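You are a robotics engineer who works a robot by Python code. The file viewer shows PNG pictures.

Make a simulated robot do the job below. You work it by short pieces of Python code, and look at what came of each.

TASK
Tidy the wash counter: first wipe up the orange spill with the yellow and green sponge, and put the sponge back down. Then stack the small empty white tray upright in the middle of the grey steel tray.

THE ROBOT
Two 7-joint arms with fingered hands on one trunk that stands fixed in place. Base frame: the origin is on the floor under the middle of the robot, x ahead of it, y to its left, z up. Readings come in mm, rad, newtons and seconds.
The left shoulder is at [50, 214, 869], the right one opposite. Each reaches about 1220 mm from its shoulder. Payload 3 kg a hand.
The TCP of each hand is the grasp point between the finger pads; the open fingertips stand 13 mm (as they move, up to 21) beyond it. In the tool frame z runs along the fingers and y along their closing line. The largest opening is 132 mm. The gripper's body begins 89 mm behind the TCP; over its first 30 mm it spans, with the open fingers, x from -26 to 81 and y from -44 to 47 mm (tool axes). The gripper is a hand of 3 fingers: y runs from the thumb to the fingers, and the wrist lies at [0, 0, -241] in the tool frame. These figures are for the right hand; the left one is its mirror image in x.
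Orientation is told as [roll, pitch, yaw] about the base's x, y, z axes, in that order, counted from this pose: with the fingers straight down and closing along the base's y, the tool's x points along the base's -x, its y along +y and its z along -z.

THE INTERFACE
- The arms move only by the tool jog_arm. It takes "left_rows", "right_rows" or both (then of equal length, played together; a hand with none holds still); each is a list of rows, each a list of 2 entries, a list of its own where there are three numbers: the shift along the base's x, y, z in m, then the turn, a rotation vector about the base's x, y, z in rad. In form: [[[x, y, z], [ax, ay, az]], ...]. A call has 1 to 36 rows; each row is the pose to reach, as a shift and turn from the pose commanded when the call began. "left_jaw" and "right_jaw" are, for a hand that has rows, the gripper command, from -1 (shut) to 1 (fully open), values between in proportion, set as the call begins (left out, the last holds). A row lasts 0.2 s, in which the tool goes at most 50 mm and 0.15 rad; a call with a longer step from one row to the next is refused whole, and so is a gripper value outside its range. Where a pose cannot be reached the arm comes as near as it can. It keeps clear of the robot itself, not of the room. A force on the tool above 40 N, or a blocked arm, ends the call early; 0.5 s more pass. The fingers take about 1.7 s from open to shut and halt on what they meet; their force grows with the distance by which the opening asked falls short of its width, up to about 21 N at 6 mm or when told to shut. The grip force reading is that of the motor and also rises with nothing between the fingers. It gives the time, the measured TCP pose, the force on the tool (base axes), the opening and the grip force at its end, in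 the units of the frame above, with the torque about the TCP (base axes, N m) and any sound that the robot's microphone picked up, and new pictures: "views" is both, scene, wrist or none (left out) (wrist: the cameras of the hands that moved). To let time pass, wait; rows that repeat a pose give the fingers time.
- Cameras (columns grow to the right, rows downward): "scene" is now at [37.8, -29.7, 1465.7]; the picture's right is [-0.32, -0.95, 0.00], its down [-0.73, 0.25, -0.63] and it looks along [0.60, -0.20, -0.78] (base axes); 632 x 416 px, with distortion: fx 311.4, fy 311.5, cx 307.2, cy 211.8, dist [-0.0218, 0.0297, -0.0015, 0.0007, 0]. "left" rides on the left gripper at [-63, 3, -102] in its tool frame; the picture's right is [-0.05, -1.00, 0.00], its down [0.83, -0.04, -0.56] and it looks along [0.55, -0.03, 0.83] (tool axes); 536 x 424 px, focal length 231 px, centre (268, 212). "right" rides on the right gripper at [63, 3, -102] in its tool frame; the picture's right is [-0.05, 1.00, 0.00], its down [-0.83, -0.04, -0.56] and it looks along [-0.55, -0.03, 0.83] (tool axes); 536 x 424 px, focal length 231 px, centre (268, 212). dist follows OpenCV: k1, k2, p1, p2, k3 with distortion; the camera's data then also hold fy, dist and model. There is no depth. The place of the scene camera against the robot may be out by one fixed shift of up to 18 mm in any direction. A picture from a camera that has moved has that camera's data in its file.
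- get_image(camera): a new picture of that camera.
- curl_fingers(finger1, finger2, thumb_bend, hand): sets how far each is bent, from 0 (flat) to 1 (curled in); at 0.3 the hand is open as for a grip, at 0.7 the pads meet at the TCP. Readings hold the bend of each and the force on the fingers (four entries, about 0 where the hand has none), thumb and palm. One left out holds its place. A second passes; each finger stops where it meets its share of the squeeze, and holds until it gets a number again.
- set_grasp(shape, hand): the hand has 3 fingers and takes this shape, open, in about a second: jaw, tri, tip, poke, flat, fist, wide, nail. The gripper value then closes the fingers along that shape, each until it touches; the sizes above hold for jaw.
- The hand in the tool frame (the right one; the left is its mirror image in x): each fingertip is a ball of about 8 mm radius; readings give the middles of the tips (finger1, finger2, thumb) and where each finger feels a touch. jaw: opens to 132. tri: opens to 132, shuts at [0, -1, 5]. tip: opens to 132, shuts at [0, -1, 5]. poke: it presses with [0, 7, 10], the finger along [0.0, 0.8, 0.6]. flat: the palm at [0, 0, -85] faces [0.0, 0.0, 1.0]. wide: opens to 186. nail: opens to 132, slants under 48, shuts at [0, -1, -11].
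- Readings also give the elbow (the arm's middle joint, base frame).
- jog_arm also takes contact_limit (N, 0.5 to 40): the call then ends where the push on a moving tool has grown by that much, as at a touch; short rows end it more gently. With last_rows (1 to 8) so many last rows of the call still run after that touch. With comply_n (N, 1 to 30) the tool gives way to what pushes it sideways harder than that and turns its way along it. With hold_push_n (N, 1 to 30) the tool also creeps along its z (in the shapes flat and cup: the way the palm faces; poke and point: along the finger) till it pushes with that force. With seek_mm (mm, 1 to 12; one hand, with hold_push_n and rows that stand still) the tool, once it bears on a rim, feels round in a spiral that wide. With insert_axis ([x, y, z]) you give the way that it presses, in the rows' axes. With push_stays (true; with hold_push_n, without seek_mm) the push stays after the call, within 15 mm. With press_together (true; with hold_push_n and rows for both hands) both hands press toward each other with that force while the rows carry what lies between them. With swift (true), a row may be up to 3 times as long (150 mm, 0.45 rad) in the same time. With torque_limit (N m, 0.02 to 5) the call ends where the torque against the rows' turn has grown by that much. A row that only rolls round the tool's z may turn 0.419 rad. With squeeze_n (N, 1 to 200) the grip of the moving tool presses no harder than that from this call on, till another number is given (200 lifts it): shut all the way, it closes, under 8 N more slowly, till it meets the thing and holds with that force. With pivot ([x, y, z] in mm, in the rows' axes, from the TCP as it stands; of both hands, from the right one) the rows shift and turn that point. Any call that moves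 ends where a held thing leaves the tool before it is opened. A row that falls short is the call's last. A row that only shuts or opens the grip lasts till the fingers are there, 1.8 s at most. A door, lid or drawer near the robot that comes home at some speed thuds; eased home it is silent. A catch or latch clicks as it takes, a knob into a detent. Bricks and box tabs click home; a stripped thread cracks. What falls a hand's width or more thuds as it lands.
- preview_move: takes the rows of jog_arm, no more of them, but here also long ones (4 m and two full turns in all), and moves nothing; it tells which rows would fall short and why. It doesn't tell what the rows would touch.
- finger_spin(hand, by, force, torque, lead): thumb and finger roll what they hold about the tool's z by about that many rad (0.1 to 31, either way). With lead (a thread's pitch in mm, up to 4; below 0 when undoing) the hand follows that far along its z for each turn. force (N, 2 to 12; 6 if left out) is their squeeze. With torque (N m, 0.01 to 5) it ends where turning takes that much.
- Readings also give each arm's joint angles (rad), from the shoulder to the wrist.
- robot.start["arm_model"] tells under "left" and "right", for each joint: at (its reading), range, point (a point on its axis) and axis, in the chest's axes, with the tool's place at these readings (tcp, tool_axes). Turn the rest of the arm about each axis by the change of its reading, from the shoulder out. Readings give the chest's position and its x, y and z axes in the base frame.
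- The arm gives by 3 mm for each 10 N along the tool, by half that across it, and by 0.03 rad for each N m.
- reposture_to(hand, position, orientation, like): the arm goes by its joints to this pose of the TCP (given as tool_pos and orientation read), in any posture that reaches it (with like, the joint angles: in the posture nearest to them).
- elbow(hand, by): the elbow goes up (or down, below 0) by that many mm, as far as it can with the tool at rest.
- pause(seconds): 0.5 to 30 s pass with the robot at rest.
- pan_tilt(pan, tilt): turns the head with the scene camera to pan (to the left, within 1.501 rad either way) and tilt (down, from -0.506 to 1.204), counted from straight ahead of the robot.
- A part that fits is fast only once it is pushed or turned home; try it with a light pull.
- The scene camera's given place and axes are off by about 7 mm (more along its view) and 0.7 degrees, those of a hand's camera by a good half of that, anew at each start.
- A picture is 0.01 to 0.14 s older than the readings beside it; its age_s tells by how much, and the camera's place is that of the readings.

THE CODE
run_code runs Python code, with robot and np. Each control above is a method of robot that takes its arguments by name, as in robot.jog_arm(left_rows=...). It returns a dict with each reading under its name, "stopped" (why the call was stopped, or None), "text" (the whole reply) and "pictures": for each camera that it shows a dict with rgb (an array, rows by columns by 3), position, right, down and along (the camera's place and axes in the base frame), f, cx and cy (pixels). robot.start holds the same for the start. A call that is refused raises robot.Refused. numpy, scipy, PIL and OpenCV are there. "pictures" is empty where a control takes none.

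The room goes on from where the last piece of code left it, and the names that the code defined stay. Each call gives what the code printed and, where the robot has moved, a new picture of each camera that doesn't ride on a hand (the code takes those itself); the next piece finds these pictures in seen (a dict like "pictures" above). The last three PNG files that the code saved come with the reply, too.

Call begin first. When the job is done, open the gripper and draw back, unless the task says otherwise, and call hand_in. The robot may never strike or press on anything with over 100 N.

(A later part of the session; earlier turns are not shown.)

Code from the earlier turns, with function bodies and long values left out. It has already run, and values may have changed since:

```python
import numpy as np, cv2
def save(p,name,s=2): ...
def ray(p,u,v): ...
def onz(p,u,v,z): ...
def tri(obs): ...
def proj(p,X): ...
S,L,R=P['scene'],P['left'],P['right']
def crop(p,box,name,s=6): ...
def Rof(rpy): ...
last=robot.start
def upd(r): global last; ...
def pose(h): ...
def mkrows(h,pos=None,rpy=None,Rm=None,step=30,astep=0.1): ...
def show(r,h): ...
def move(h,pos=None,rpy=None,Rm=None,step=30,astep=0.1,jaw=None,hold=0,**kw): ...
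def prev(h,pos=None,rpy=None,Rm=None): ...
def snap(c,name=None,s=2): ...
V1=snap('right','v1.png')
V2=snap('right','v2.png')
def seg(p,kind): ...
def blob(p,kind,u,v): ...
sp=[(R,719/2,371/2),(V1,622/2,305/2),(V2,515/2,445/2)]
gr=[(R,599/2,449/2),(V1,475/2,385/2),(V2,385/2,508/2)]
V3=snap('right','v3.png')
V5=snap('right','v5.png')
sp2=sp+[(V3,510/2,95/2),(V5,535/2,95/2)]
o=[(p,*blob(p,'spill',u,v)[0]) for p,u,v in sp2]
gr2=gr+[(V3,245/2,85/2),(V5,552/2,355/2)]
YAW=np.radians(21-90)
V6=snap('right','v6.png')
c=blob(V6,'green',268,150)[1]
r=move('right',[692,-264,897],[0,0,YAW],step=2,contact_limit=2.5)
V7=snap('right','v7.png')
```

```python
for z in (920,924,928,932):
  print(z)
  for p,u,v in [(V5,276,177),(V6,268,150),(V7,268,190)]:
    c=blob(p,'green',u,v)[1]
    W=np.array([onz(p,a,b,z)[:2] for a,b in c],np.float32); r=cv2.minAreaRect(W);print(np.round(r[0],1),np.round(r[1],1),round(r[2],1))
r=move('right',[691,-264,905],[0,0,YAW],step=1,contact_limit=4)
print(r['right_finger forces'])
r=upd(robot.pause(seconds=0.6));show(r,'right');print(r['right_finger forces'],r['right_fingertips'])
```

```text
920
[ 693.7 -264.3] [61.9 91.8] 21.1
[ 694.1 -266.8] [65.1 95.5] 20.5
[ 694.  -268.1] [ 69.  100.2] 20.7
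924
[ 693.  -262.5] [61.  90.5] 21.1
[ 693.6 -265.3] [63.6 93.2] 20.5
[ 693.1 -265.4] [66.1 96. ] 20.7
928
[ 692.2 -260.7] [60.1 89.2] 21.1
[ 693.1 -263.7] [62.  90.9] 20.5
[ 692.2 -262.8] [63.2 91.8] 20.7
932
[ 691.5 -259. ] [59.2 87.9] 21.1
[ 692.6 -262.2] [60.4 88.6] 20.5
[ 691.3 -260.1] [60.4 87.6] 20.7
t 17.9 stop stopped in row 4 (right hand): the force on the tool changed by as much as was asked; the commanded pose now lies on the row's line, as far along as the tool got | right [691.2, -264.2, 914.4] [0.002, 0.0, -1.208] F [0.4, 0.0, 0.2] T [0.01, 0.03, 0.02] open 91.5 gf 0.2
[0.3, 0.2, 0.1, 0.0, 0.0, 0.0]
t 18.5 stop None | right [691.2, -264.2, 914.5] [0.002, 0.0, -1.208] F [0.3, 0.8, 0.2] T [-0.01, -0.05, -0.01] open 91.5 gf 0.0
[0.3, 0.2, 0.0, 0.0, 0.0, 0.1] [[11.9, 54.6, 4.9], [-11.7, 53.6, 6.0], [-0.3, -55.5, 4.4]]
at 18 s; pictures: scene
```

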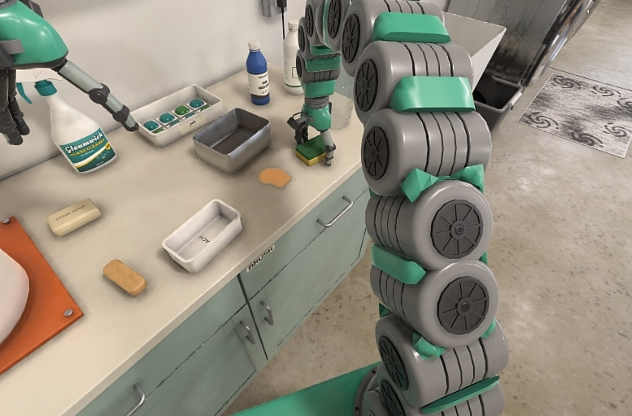

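```python
move('right',[692,-262,922],[0,0,YAW],step=5,hold=1)
r=upd(robot.jog_arm(right_rows=[[[0,0,0],[0,0,0]]]*4,right_jaw=-1,squeeze_n=14));show(r,'right');print(r['right_finger forces'],r['right_fingertips'])
GRIP=pose('right')
V8=snap('right','v8.png')
r=move('right',[692,-262,950],[0,0,YAW],step=8,hold=2);print(r['right_finger forces'],r['right_fingertips'])
V9=snap('right','v9.png')
```

```text
t 19.2 stop None | right [692.1, -261.9, 921.7] [-0.003, -0.006, -1.198] F [-0.5, -0.1, 0.5] T [0.02, -0.01, 0.01] open 91.5 gf 0.1
t 21.7 stop None | right [692.0, -262.0, 921.5] [-0.003, -0.006, -1.198] F [-0.4, -0.5, -0.9] T [-0.01, 0.0, -0.01] open 53.0 gf 0.1
[0.0, 0.1, 0.1, 0.0, 0.1, 0.0] [[12.1, 29.7, 5.6], [-12.1, 28.3, 6.0], [0.3, -43.3, 4.0]]
t 23.4 stop None | right [693.7, -260.4, 949.5] [-0.002, 0.005, -1.208] F [0.0, 0.8, -0.7] T [0.01, -0.01, -0.02] open 39.7 gf 0.1
[0.0, 0.1, 0.0, 0.1, 0.1, 0.0] [[11.5, 11.9, 6.9], [-11.9, 12.7, 8.0], [0.1, -52.6, 4.3]]
at 24 s; pictures: scene, v8.png, v9.png
```

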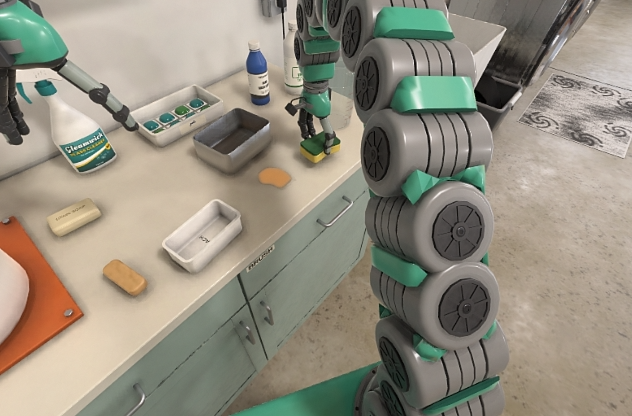

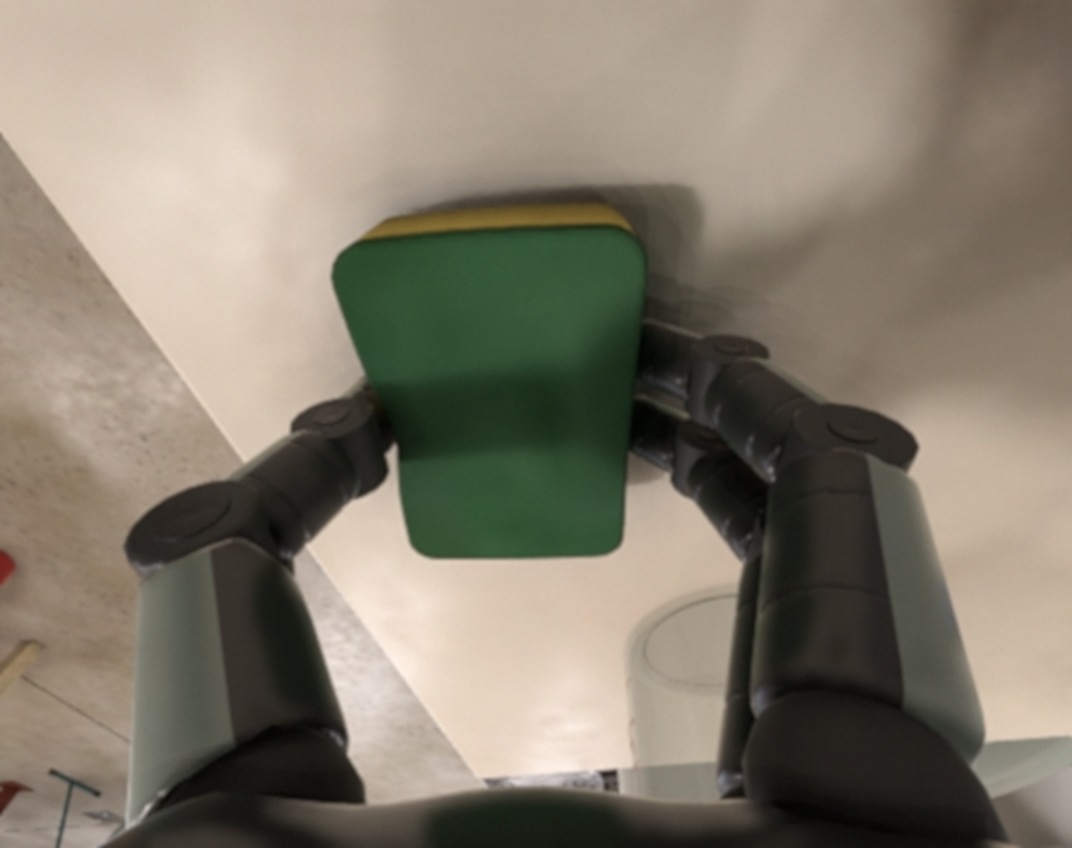

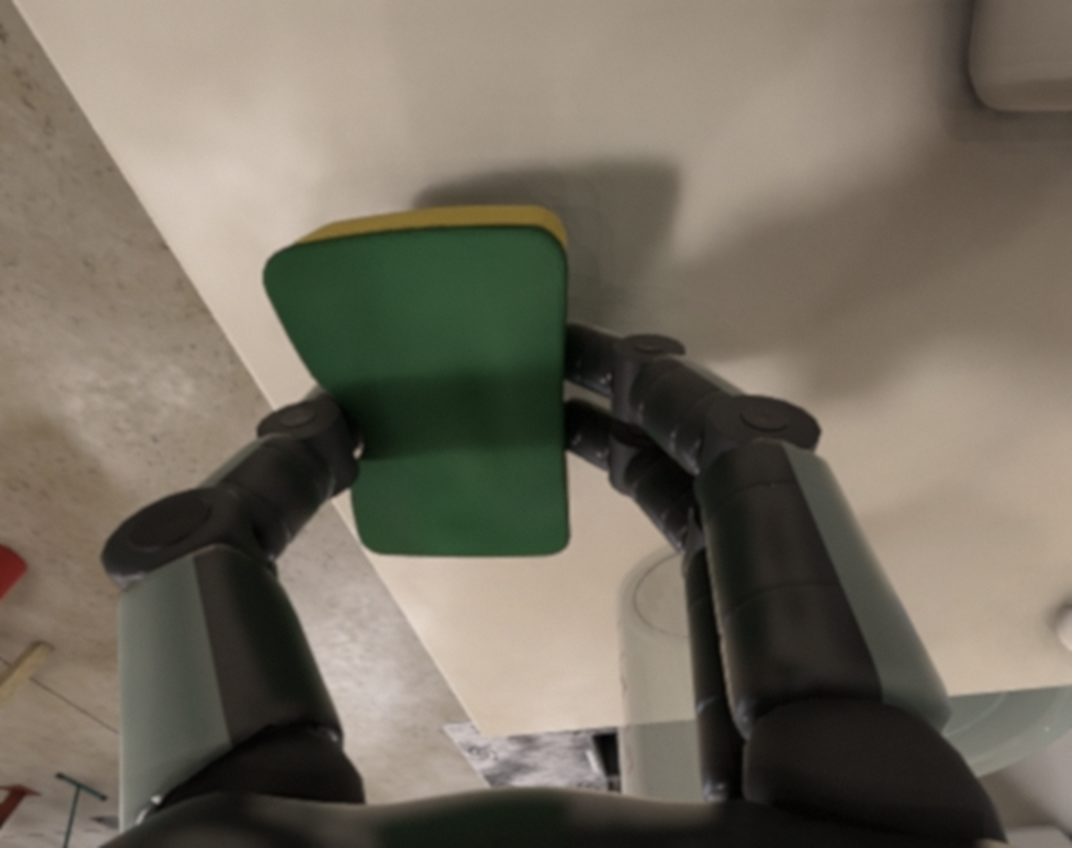

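```python
for i in range(2):
    r=upd(robot.pause(seconds=1.0));show(r,'right');print(r['right_finger forces'],r['right_fingertips'],r['right_bend'])
V10=snap('right','v10.png')
S2=snap('scene'); crop(S2,(260,90,370,200),'c.png',8)
```

```text
t 24.8 stop None | right [693.7, -260.4, 949.5] [-0.002, 0.005, -1.208] F [1.0, 0.8, 0.1] T [-0.02, -0.01, 0.04] open 26.0 gf 14.3
[0.0, 0.0, 0.1, 0.1, 0.0, 0.1] [[12.1, -0.6, 5.5], [-11.6, -1.5, 3.9], [-0.5, -42.5, 3.9]] [0.73, 0.73, 0.5]
t 25.8 stop None | right [693.7, -260.4, 949.5] [-0.002, 0.005, -1.208] F [0.7, -0.3, -0.8] T [-0.03, -0.01, 0.02] open 25.2 gf 13.2
[0.1, 0.0, 0.1, 0.1, 0.0, 0.0] [[12.1, -0.6, 5.5], [-11.6, -1.5, 3.9], [-0.5, -42.7, 4.4]] [0.73, 0.73, 0.5]
at 26 s; pictures: scene, v10.png, c.png
```

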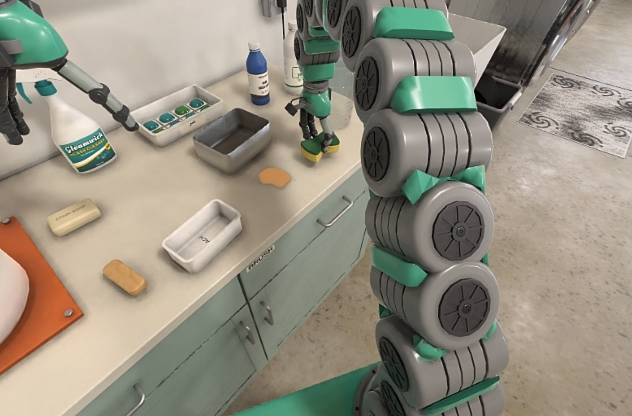

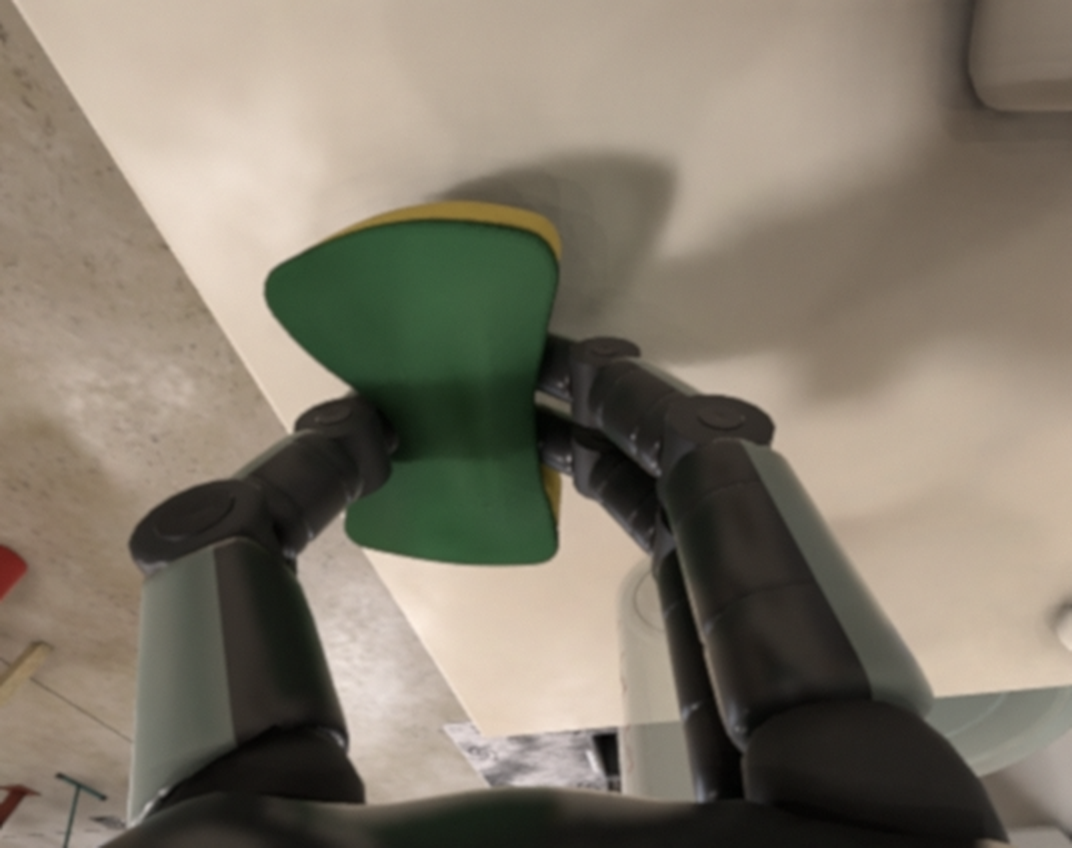

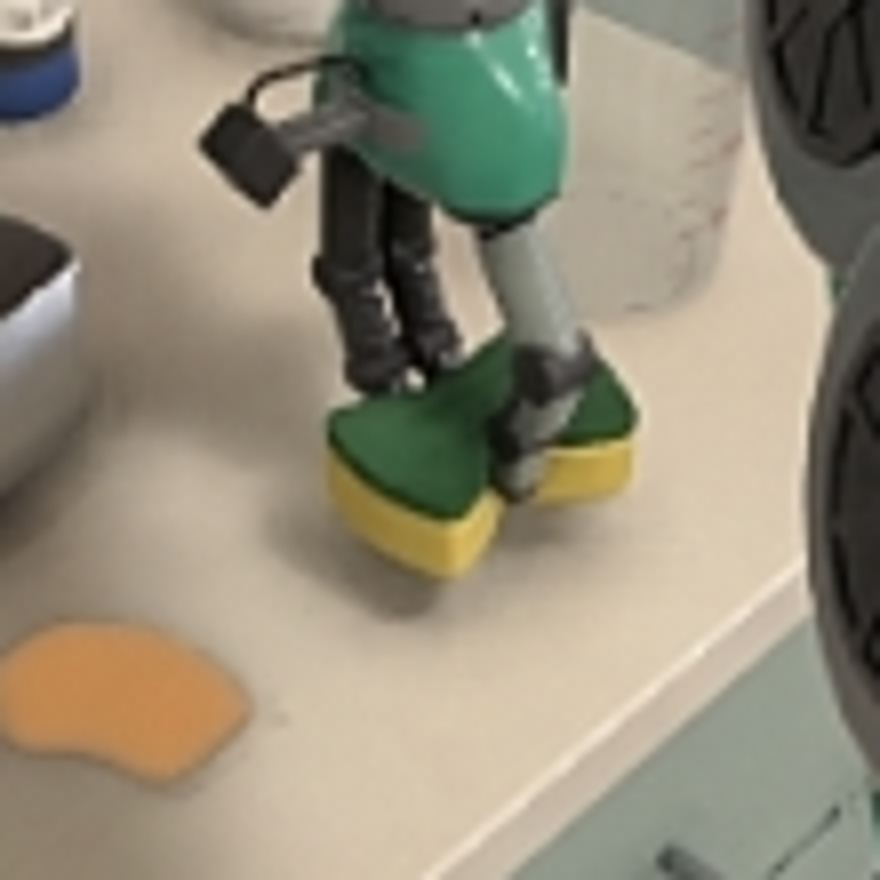

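```python
move('right',[697,-260,926],[0,0,YAW],step=6,hold=1)
r=upd(robot.jog_arm(right_rows=[[[0,0,0],[0,0,0]]]*6,right_jaw=-1+2*40/132));show(r,'right');print(r['right_finger forces'],r['right_fingertips'])
r=upd(robot.pause(seconds=1.5));show(r,'right');print(r['right_finger forces'],r['right_fingertips'],r['right_bend'])
V10=snap('right','v10.png')
S2=snap('scene'); crop(S2,(260,90,370,200),'c.png',8)
```

```text
t 27.0 stop None | right [696.4, -261.7, 926.6] [0.003, 0.0, -1.209] F [-0.3, 0.7, -0.2] T [-0.01, -0.01, 0.0] open 25.2 gf 14.1
t 29.1 stop None | right [696.3, -261.8, 926.6] [0.003, 0.0, -1.209] F [0.7, 0.0, -0.7] T [0.02, 0.03, 0.02] open 38.1 gf 1.3
[0.0, 0.0, 0.0, 0.1, 0.1, 0.0] [[11.7, 25.8, 6.3], [-11.6, 26.5, 6.5], [0.4, -31.1, 5.4]]
t 30.6 stop None | right [696.3, -261.8, 926.7] [0.003, 0.0, -1.209] F [0.0, -0.1, -0.3] T [0.01, 0.01, 0.01] open 40.0 gf 0.5
[0.0, 0.0, 0.0, 0.0, 0.0, 0.1] [[11.4, 27.5, 5.6], [-12.1, 27.4, 6.4], [0.2, -32.8, 5.2]] [0.58, 0.59, 0.56]
at 31 s; pictures: scene, v10.png, c.png
```

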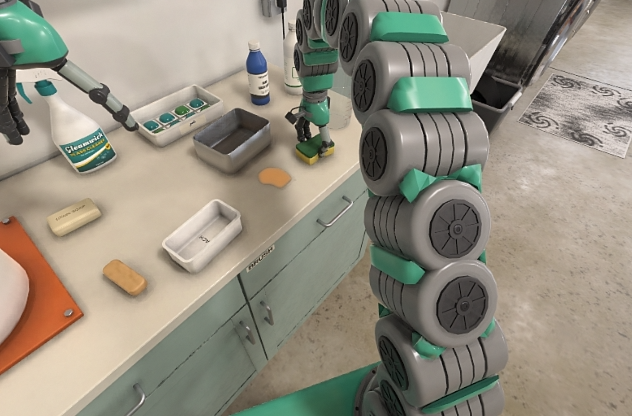

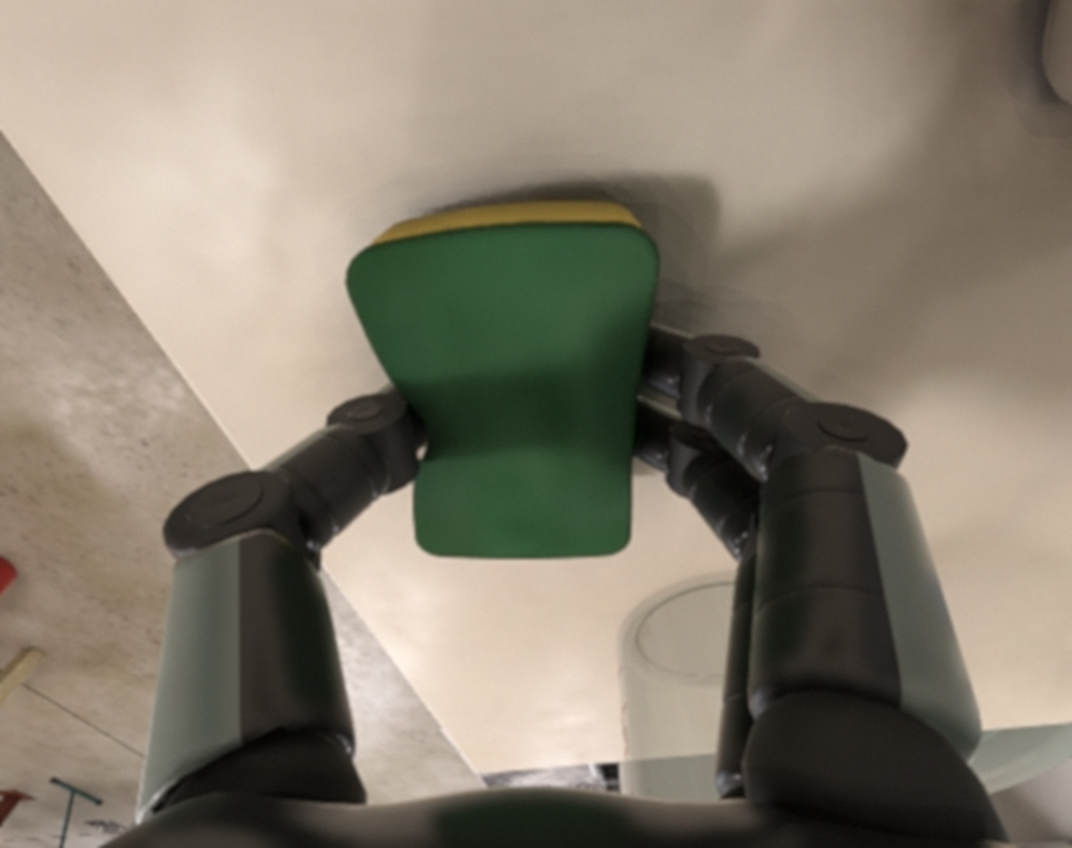

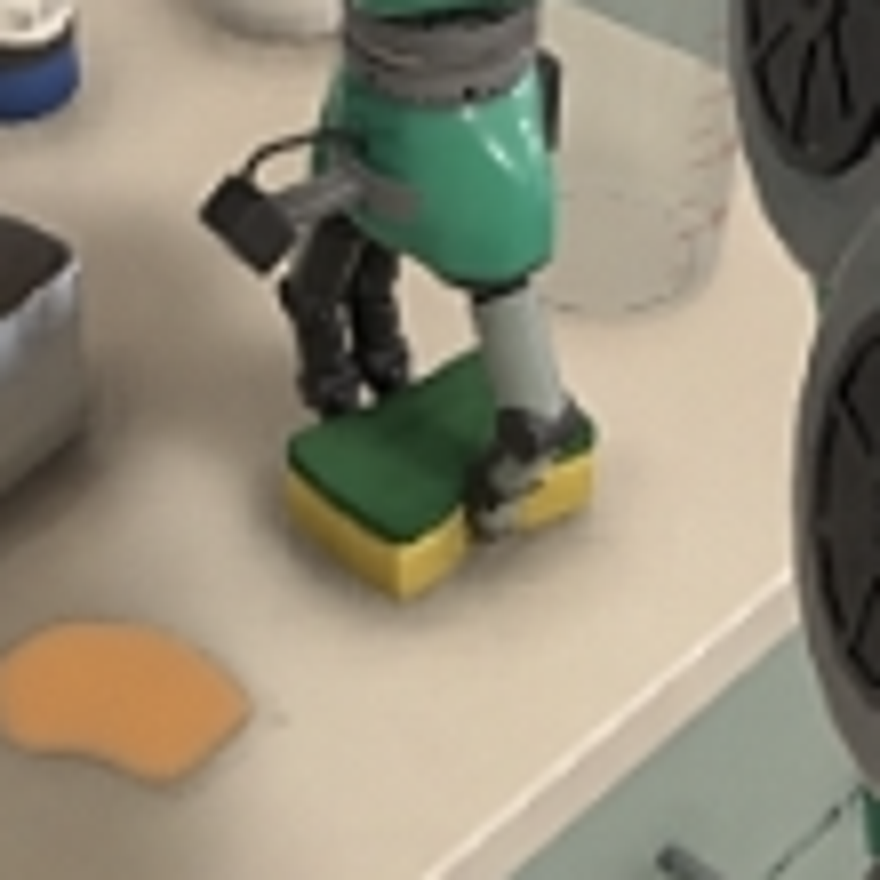

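```python
C=np.array([637,-133.]);a=np.radians(38);nn=np.array([np.cos(a),np.sin(a)]);uu=np.array([-np.sin(a),np.cos(a)])
YW=a-np.pi/2
def W(u,n,z): return np.r_[C+u*uu+n*nn,z]
c=blob(V5,'spill',267,47)[1]; SP=np.array([onz(V5,a_,b_,900)[:2] for a_,b_ in c])-C
print('spill u',(SP@uu).min(),(SP@uu).max(),'n',(SP@nn).min(),(SP@nn).max())
move('right',[696,-262,940],[0,0,YAW],step=8)
move('right',W(-100,-5,940),[0,0,YW],step=12,astep=0.06,hold=1)
for z in (926,922,920,918,916.5):
    r=move('right',W(-100,-5,z),[0,0,YW],step=4,hold=3); print(r['right_finger forces'])
V10=snap('right','v10.png')
S2=snap('scene'); crop(S2,(240,100,350,210),'c.png',8)
```

```text
spill u -34.55436835513466 32.44188026415228 n -37.352195115821075 43.32881955820134
t 31.5 stop None | right [696.1, -261.6, 939.1] [0.002, -0.001, -1.198] F [1.1, 1.1, 0.4] T [0.02, -0.01, 0.01] open 40.0 gf 1.8
t 33.1 stop None | right [693.9, -214.9, 940.4] [-0.002, 0.001, -0.91] F [-0.1, 0.2, -0.3] T [0.0, -0.03, 0.01] open 40.5 gf 1.2
t 34.9 stop None | right [694.5, -215.4, 925.8] [-0.003, 0.0, -0.91] F [0.3, 0.8, 0.9] T [0.0, 0.0, -0.03] open 38.8 gf 1.0
[0.0, 0.0, 0.0, 0.0, 0.1, 0.1]
t 36.2 stop None | right [694.5, -213.6, 923.3] [0.0, -0.008, -0.903] F [-0.1, 0.7, 0.1] T [0.02, -0.01, 0.0] open 39.6 gf 1.4
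[0.0, 0.1, 0.1, 0.1, 0.0, 0.1]
t 37.4 stop None | right [695.2, -215.2, 919.3] [0.004, 0.005, -0.91] F [-0.2, -0.1, 0.9] T [0.0, -0.02, 0.03] open 40.4 gf 1.1
[0.1, 0.0, 0.0, 0.1, 0.1, 0.1]
t 38.7 stop None | right [694.4, -217.0, 918.2] [-0.004, 0.0, -0.912] F [1.1, 0.9, 1.9] T [0.03, 0.0, 0.03] open 41.1 gf 2.5
[0.1, 0.0, 0.1, 0.0, 0.0, 0.0]
t 40.0 stop None | right [694.5, -214.7, 917.3] [-0.004, -0.002, -0.903] F [0.7, -0.4, 3.0] T [0.0, 0.01, -0.03] open 40.4 gf 4.0
[0.0, 0.0, 0.1, 0.0, 0.0, 0.1]
at 40 s; pictures: scene, v10.png, c.png
```

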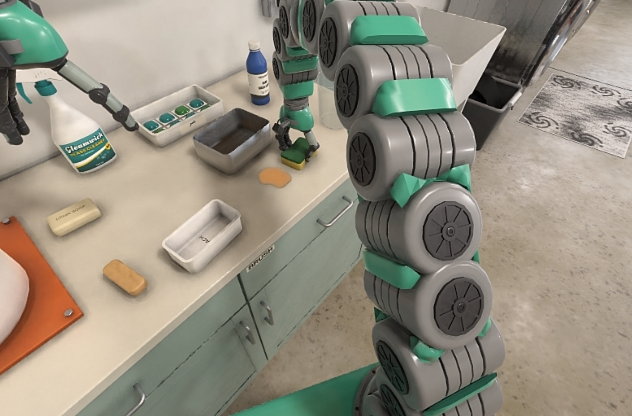

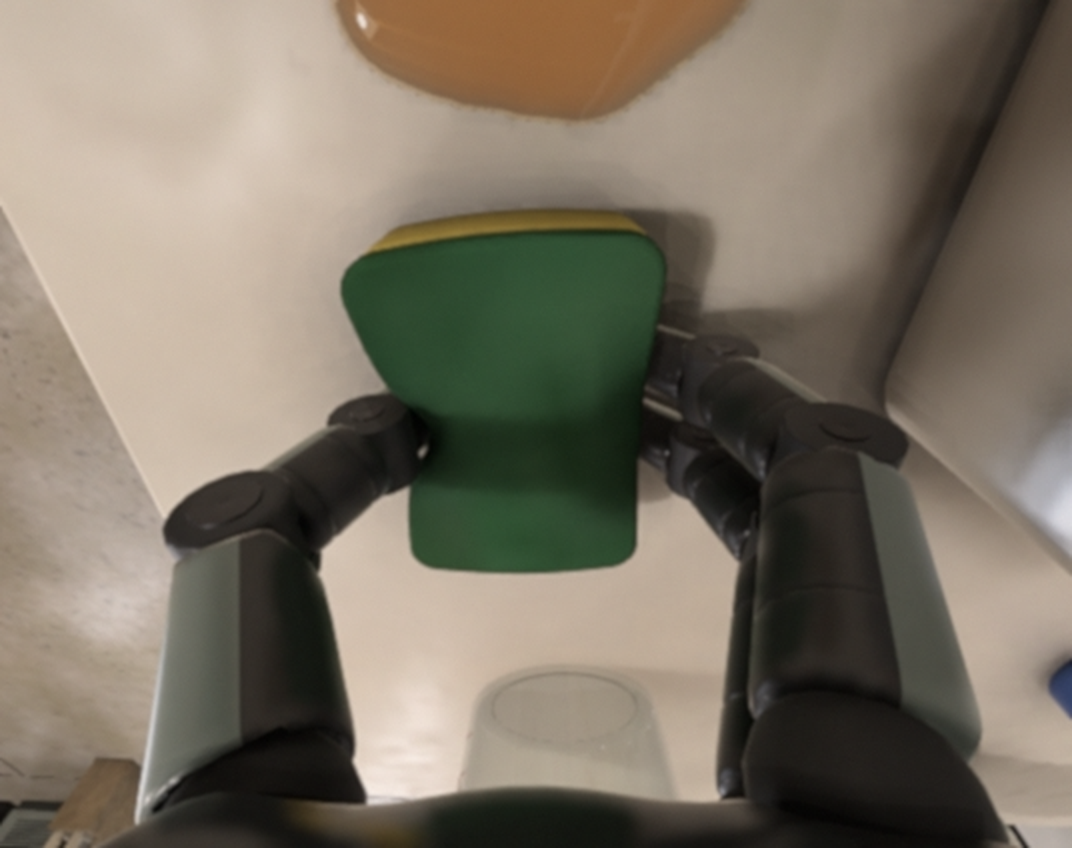

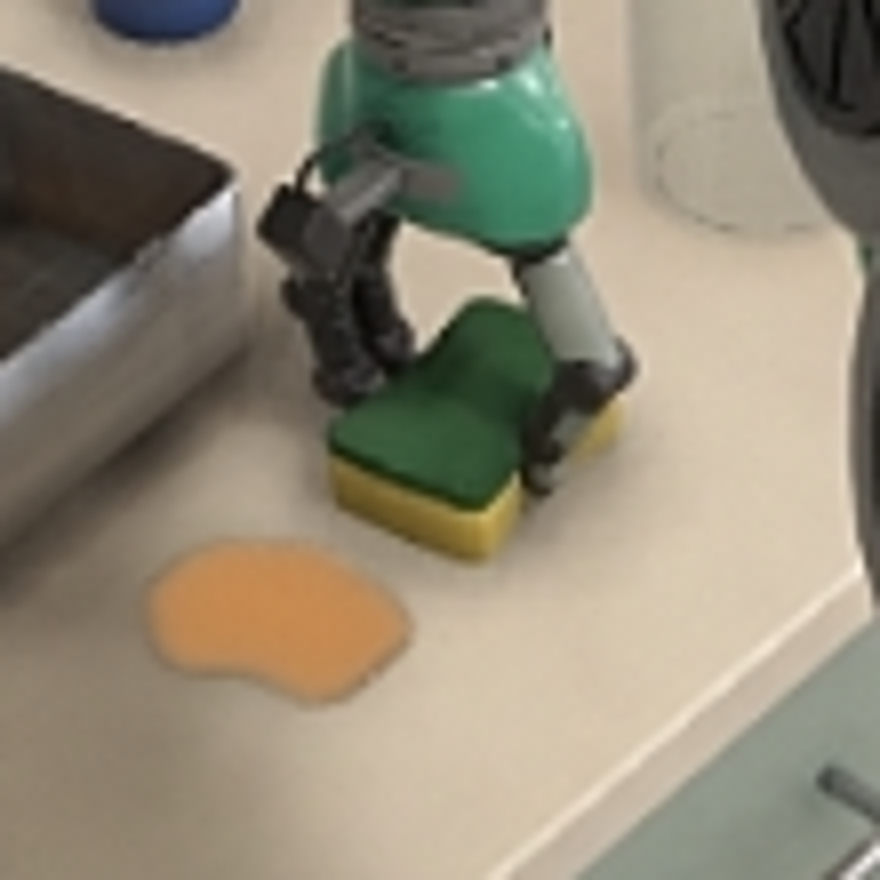

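```python
def rel(h,pts,step=5,**kw):
    # pts: list of base-frame shifts in mm relative to the commanded pose
    rows=[];cur=np.zeros(3)
    for q in pts:
        q=np.array(q,float);n=max(1,int(np.ceil(np.linalg.norm(q-cur)/step)))
        rows+=[[list((cur+(q-cur)*(i+1)/n)/1000),[0,0,0]] for i in range(n)];cur=q
    assert len(rows)<=36,len(rows)
    r=upd(robot.jog_arm(**{h+'_rows':rows},**kw));show(r,h);return r
def D(u,n,z=0): return np.r_[u*uu+n*nn,z]
rel('right',[D(100,8)],step=4)
S2=snap('scene'); crop(S2,(220,110,330,220),'c0.png',8)
rel('right',[D(65,0)],step=4)
V10=snap('right','v10.png')
S2=snap('scene'); crop(S2,(220,110,330,220),'c.png',8)
```

```text
t 45.7 stop None | right [640.5, -130.8, 916.9] [0.005, 0.0, -0.902] F [1.2, -2.7, 3.0] T [-0.05, -0.03, 0.02] open 40.3 gf 1.9
t 49.5 stop None | right [599.3, -78.8, 917.2] [0.003, 0.003, -0.903] F [1.4, -1.1, 2.8] T [-0.07, 0.01, -0.02] open 40.3 gf 1.4
at 50 s; pictures: scene, c0.png, v10.png, c.png
```

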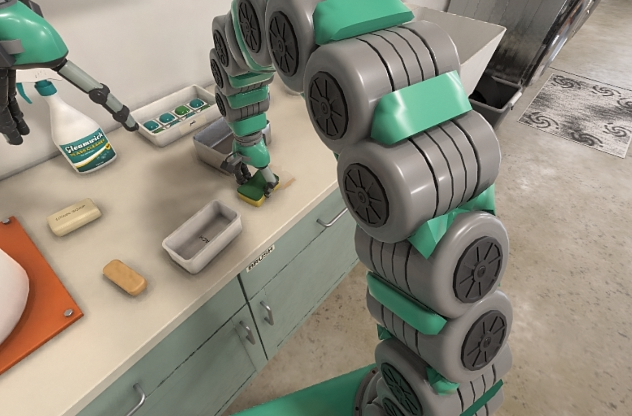

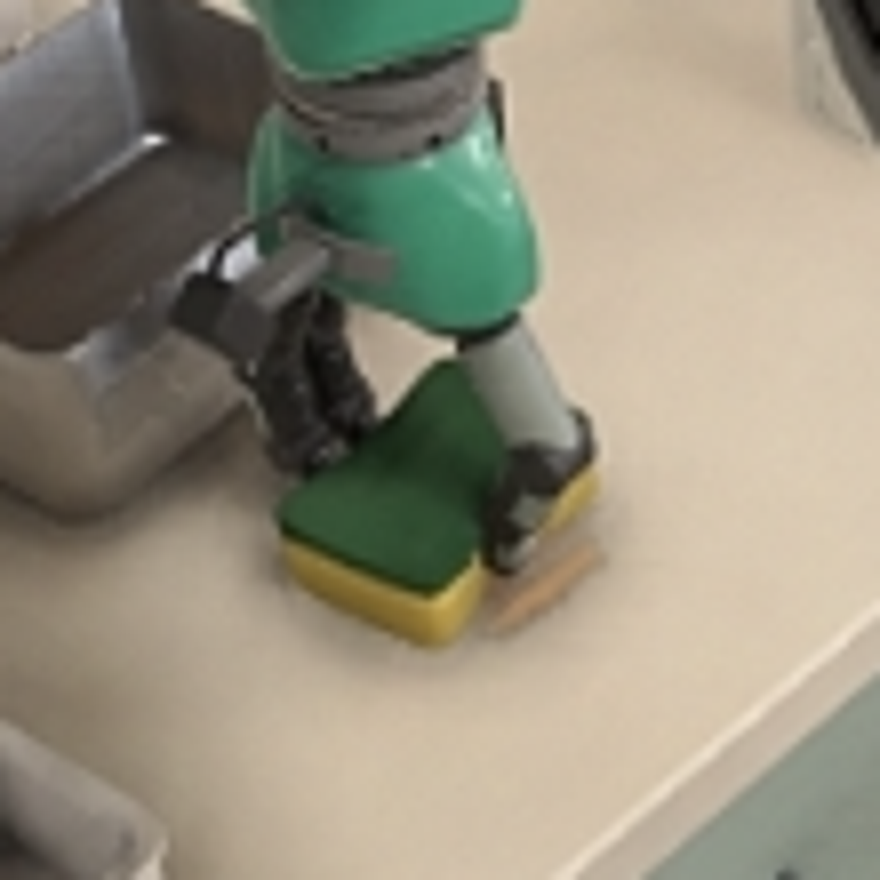

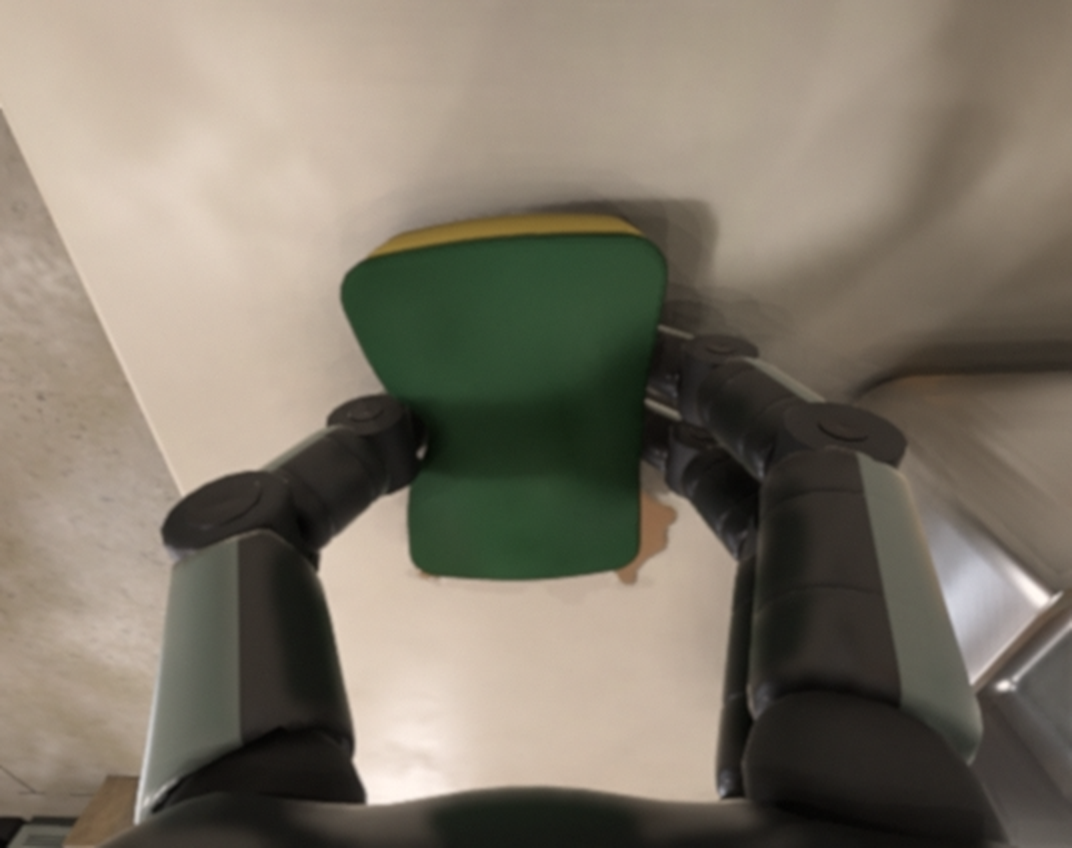

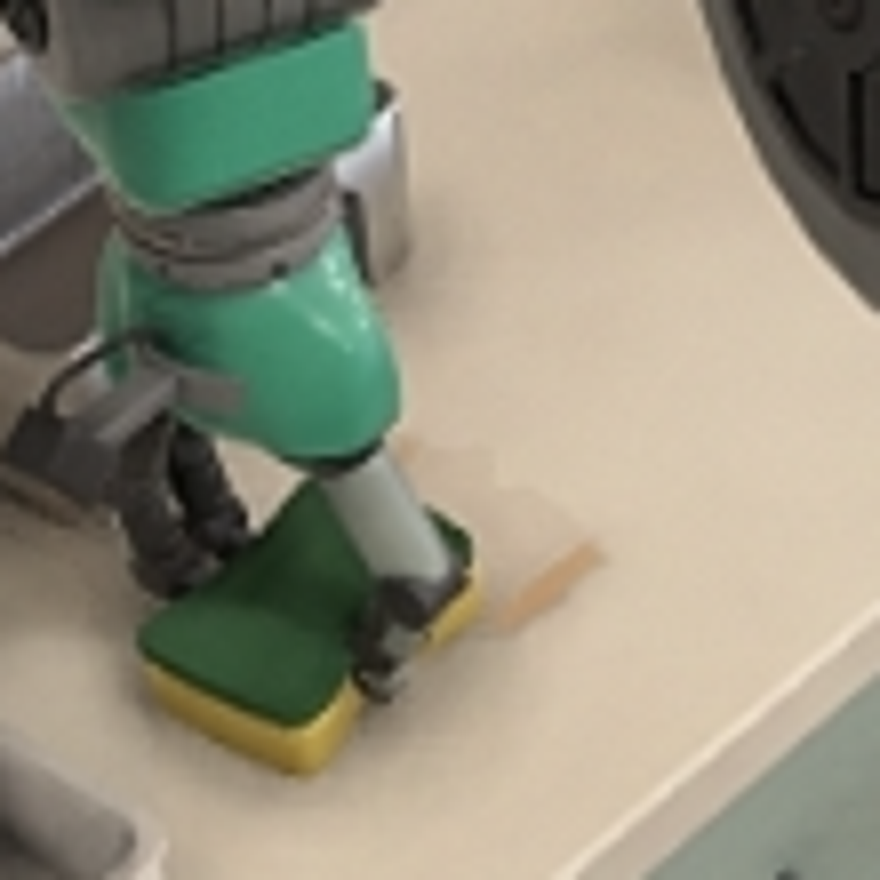

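```python
for z in (960,965,970):
    Q=np.array([onz(V3,u/2,v/2,z)[:2] for u,v in [(395,331),(630,272)]]+[onz(V5,u/2,v/2,z)[:2] for u,v in [(775,20),(790,250)]])-C
    print(z,(Q@uu).round(),(Q@nn).round())
def un(): 
    p=pose('right')[0][:2]-C; return p@uu,p@nn
print(un())
rel('right',[D(0,-28)],step=4)
rel('right',[D(-130,0)],step=4)
print(un())
V10=snap('right','v10.png')
S2=snap('scene'); crop(S2,(220,110,330,220),'c.png',8)
```

```text
960 [-100.   48.  -13. -107.] [ 98.  97. 100. 100.]
965 [ -98.   47.  -13. -104.] [96. 95. 98. 98.]
970 [ -96.   46.  -13. -102.] [95. 93. 96. 96.]
(np.float64(65.92062046526168), np.float64(3.6608465516772286))
t 51.4 stop None | right [578.6, -95.5, 915.0] [0.006, 0.003, -0.901] F [1.7, 2.3, 3.2] T [0.05, -0.07, 0.02] open 39.7 gf 0.9
t 58.3 stop None | right [655.3, -198.0, 915.3] [0.001, 0.008, -0.902] F [-0.5, 1.8, 4.0] T [-0.01, 0.02, 0.01] open 40.0 gf 0.1
(np.float64(-62.48730398289644), np.float64(-25.597399105164815))
at 58 s; pictures: scene, v10.png, c.png
```

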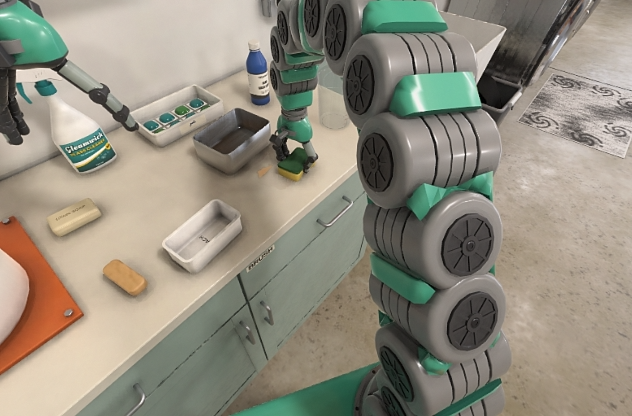

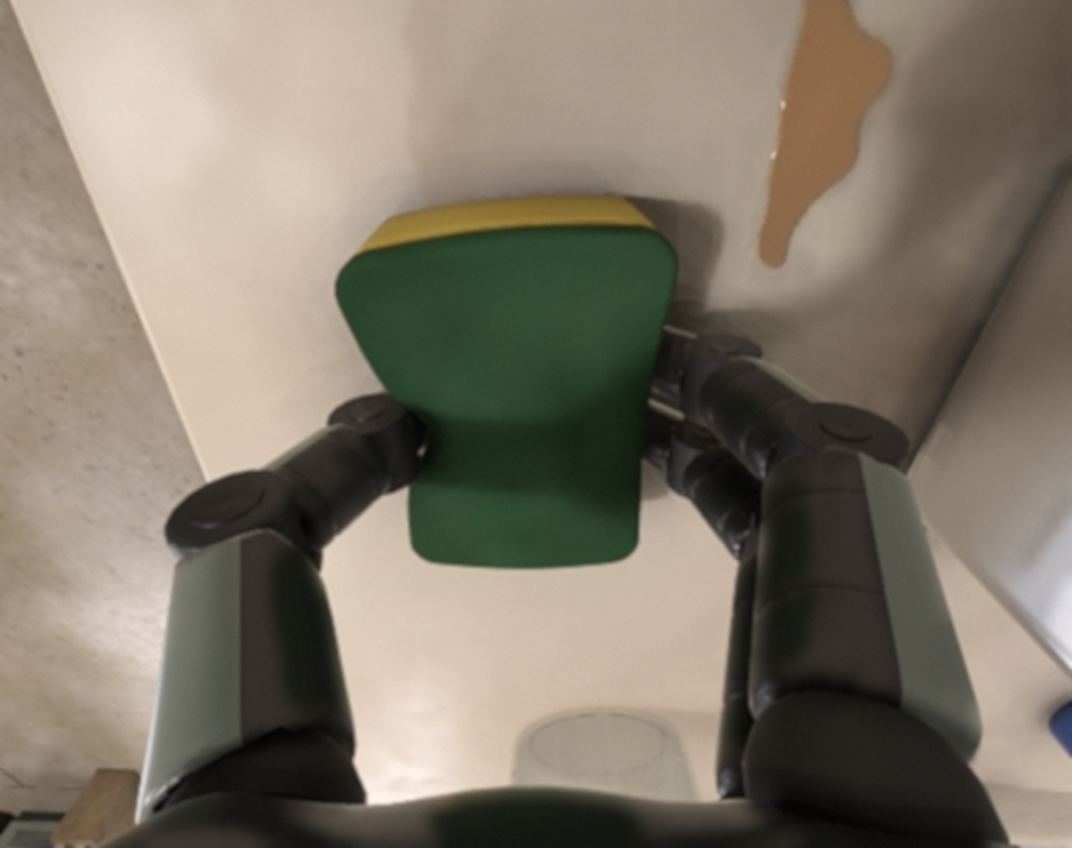

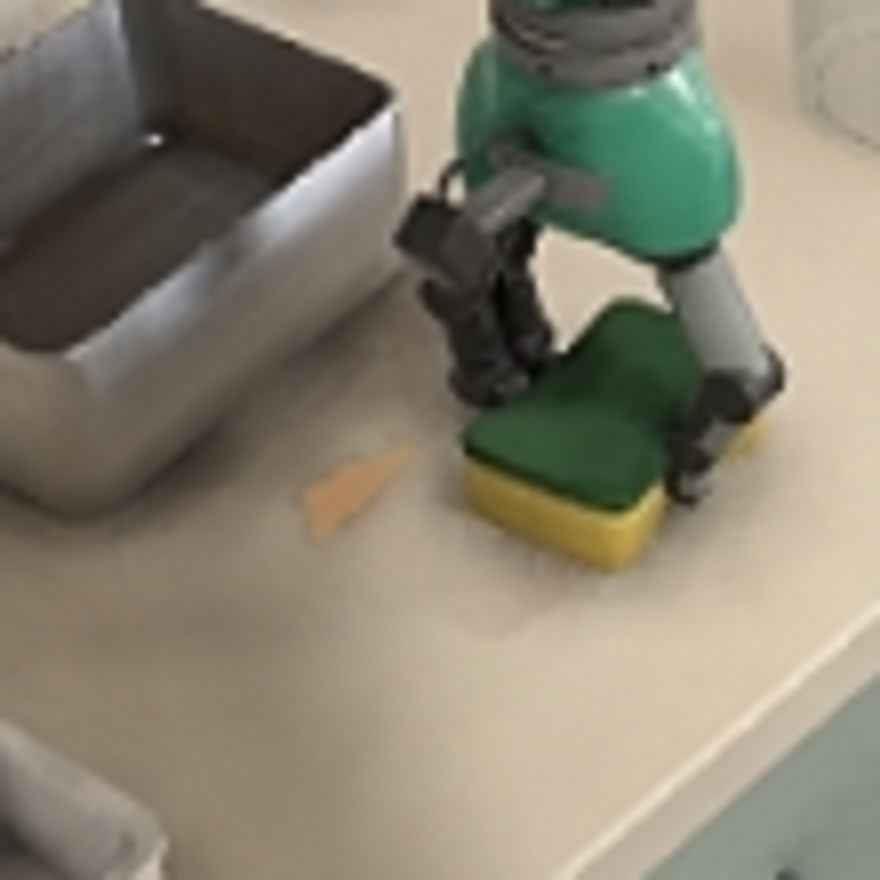

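```python
rel('right',[D(-18,10,1),D(-18,47,1)],step=4)
print(un())
rel('right',[D(135,0)],step=4)
print(un())
V10=snap('right','v10.png')
S2=snap('scene'); crop(S2,(220,110,330,220),'c.png',8)
```

```text
t 62.0 stop None | right [704.8, -184.3, 916.6] [0.004, 0.004, -0.9] F [-2.3, -1.1, 2.1] T [-0.02, 0.01, 0.01] open 40.2 gf 0.9
(np.float64(-82.16679968710444), np.float64(21.84369541032943))
t 69.2 stop None | right [622.1, -75.9, 916.8] [0.004, 0.001, -0.903] F [1.6, -1.2, 3.9] T [0.01, -0.04, 0.0] open 40.5 gf 1.1
(np.float64(54.16877001329611), np.float64(23.412910012354946))
at 69 s; pictures: scene, v10.png, c.png
```

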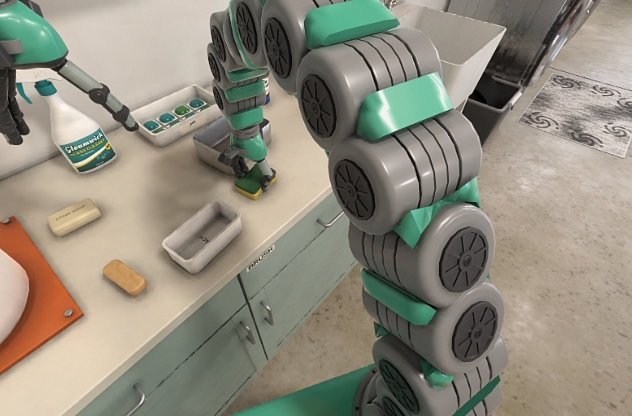

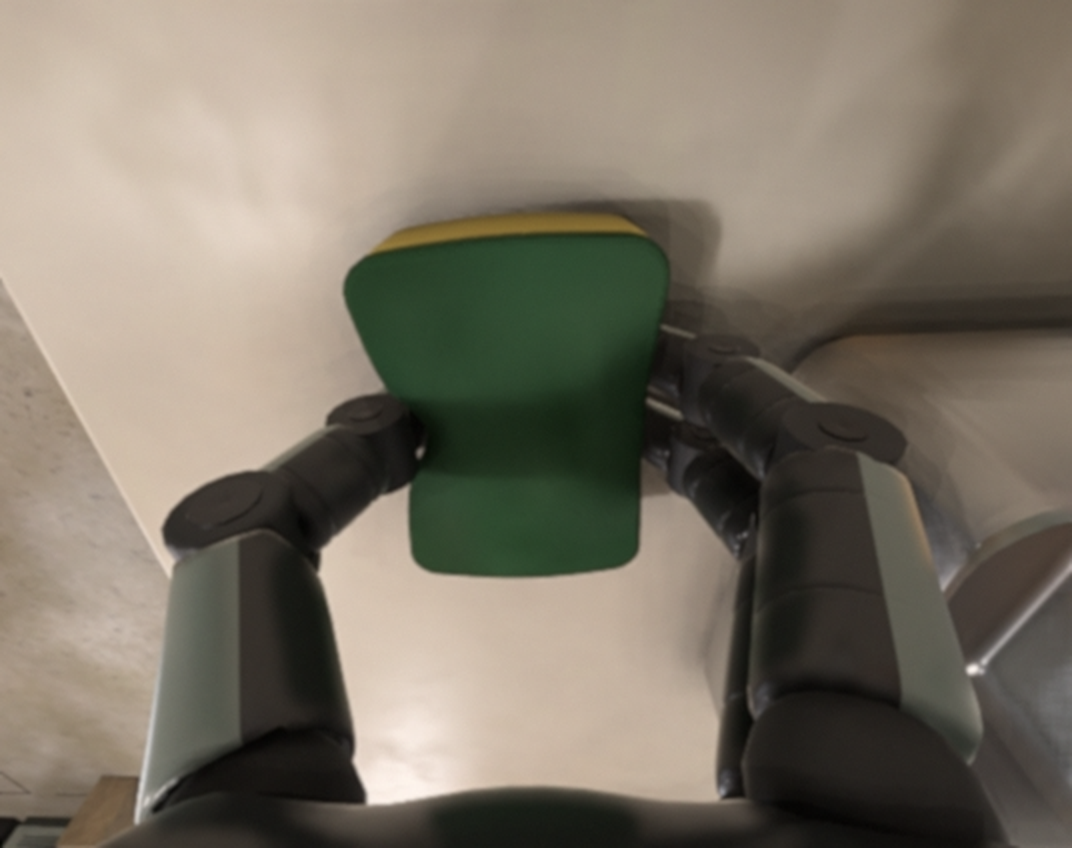

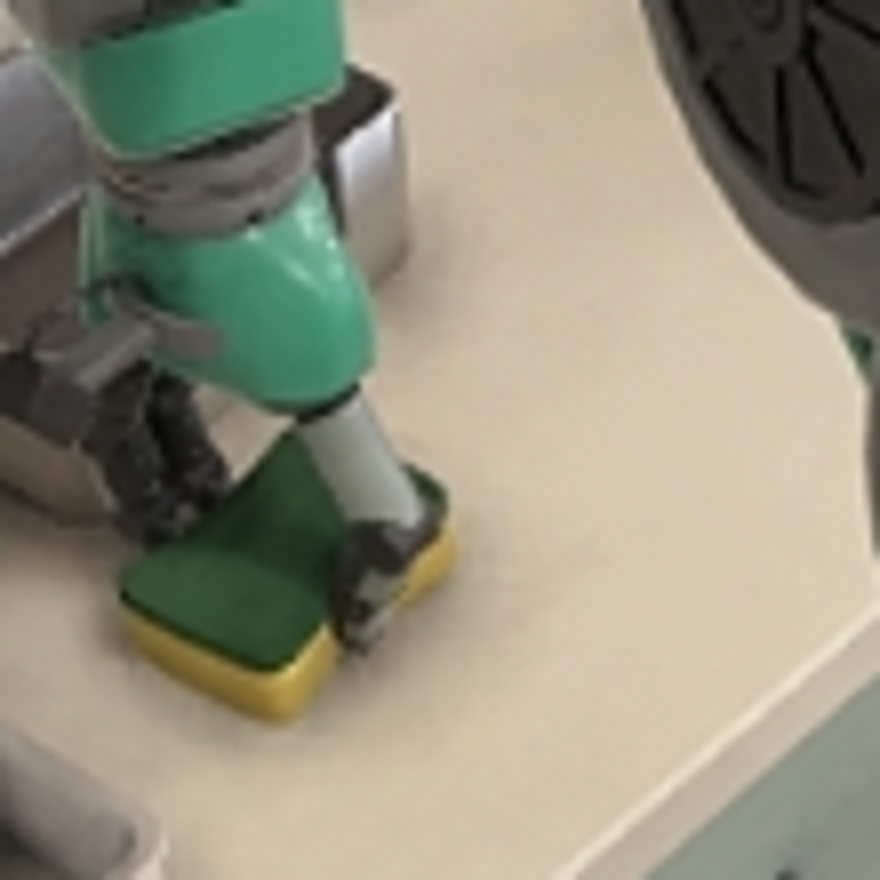

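```python
rel('right',[D(-115,0)],step=5)
rel('right',[D(0,-22),D(115,-22)],step=5)
rel('right',[D(0,-24),D(-115,-24)],step=5)
rel('right',[D(115,0)],step=5)
rel('right',[D(0,24),D(-130,24)],step=5)
print(un())
rel('right',[D(0,0,30)],step=6)
V10=snap('right','v10.png')
move('right',[692,-262,960],[0,0,YAW],step=12,astep=0.06,hold=1)
S2=snap('scene'); crop(S2,(220,110,330,220),'c.png',8)
```

```text
t 74.2 stop None | right [693.8, -166.6, 916.6] [0.004, 0.004, -0.901] F [-1.3, 2.0, 3.9] T [0.02, 0.01, 0.0] open 40.8 gf 1.9
t 80.2 stop None | right [604.8, -89.8, 916.9] [0.003, 0.001, -0.901] F [0.5, -0.3, 3.8] T [-0.02, -0.02, 0.03] open 40.5 gf 2.1
t 86.1 stop None | right [656.5, -195.9, 917.5] [0.003, 0.002, -0.901] F [-0.4, 0.4, 1.6] T [0.0, -0.02, -0.02] open 40.5 gf 1.5
t 91.1 stop None | right [586.1, -104.8, 917.9] [0.003, 0.003, -0.901] F [1.0, -2.1, 1.2] T [-0.03, 0.02, 0.0] open 40.5 gf 1.7
t 97.7 stop None | right [685.1, -191.8, 917.4] [0.005, 0.004, -0.901] F [-1.4, 1.7, 1.4] T [0.01, 0.0, 0.0] open 40.5 gf 1.5
(np.float64(-75.94834927523944), np.float64(1.7024224993346255))
t 99.0 stop None | right [684.5, -193.2, 946.2] [0.005, 0.004, -0.901] F [0.4, 0.0, -0.5] T [0.02, 0.01, 0.01] open 40.5 gf 1.3
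t 100.7 stop None | right [692.2, -263.6, 960.4] [0.001, -0.007, -1.207] F [0.0, 0.7, -0.5] T [0.04, 0.01, -0.01] open 40.5 gf 2.1
at 101 s; pictures: scene, v10.png, c.png
```

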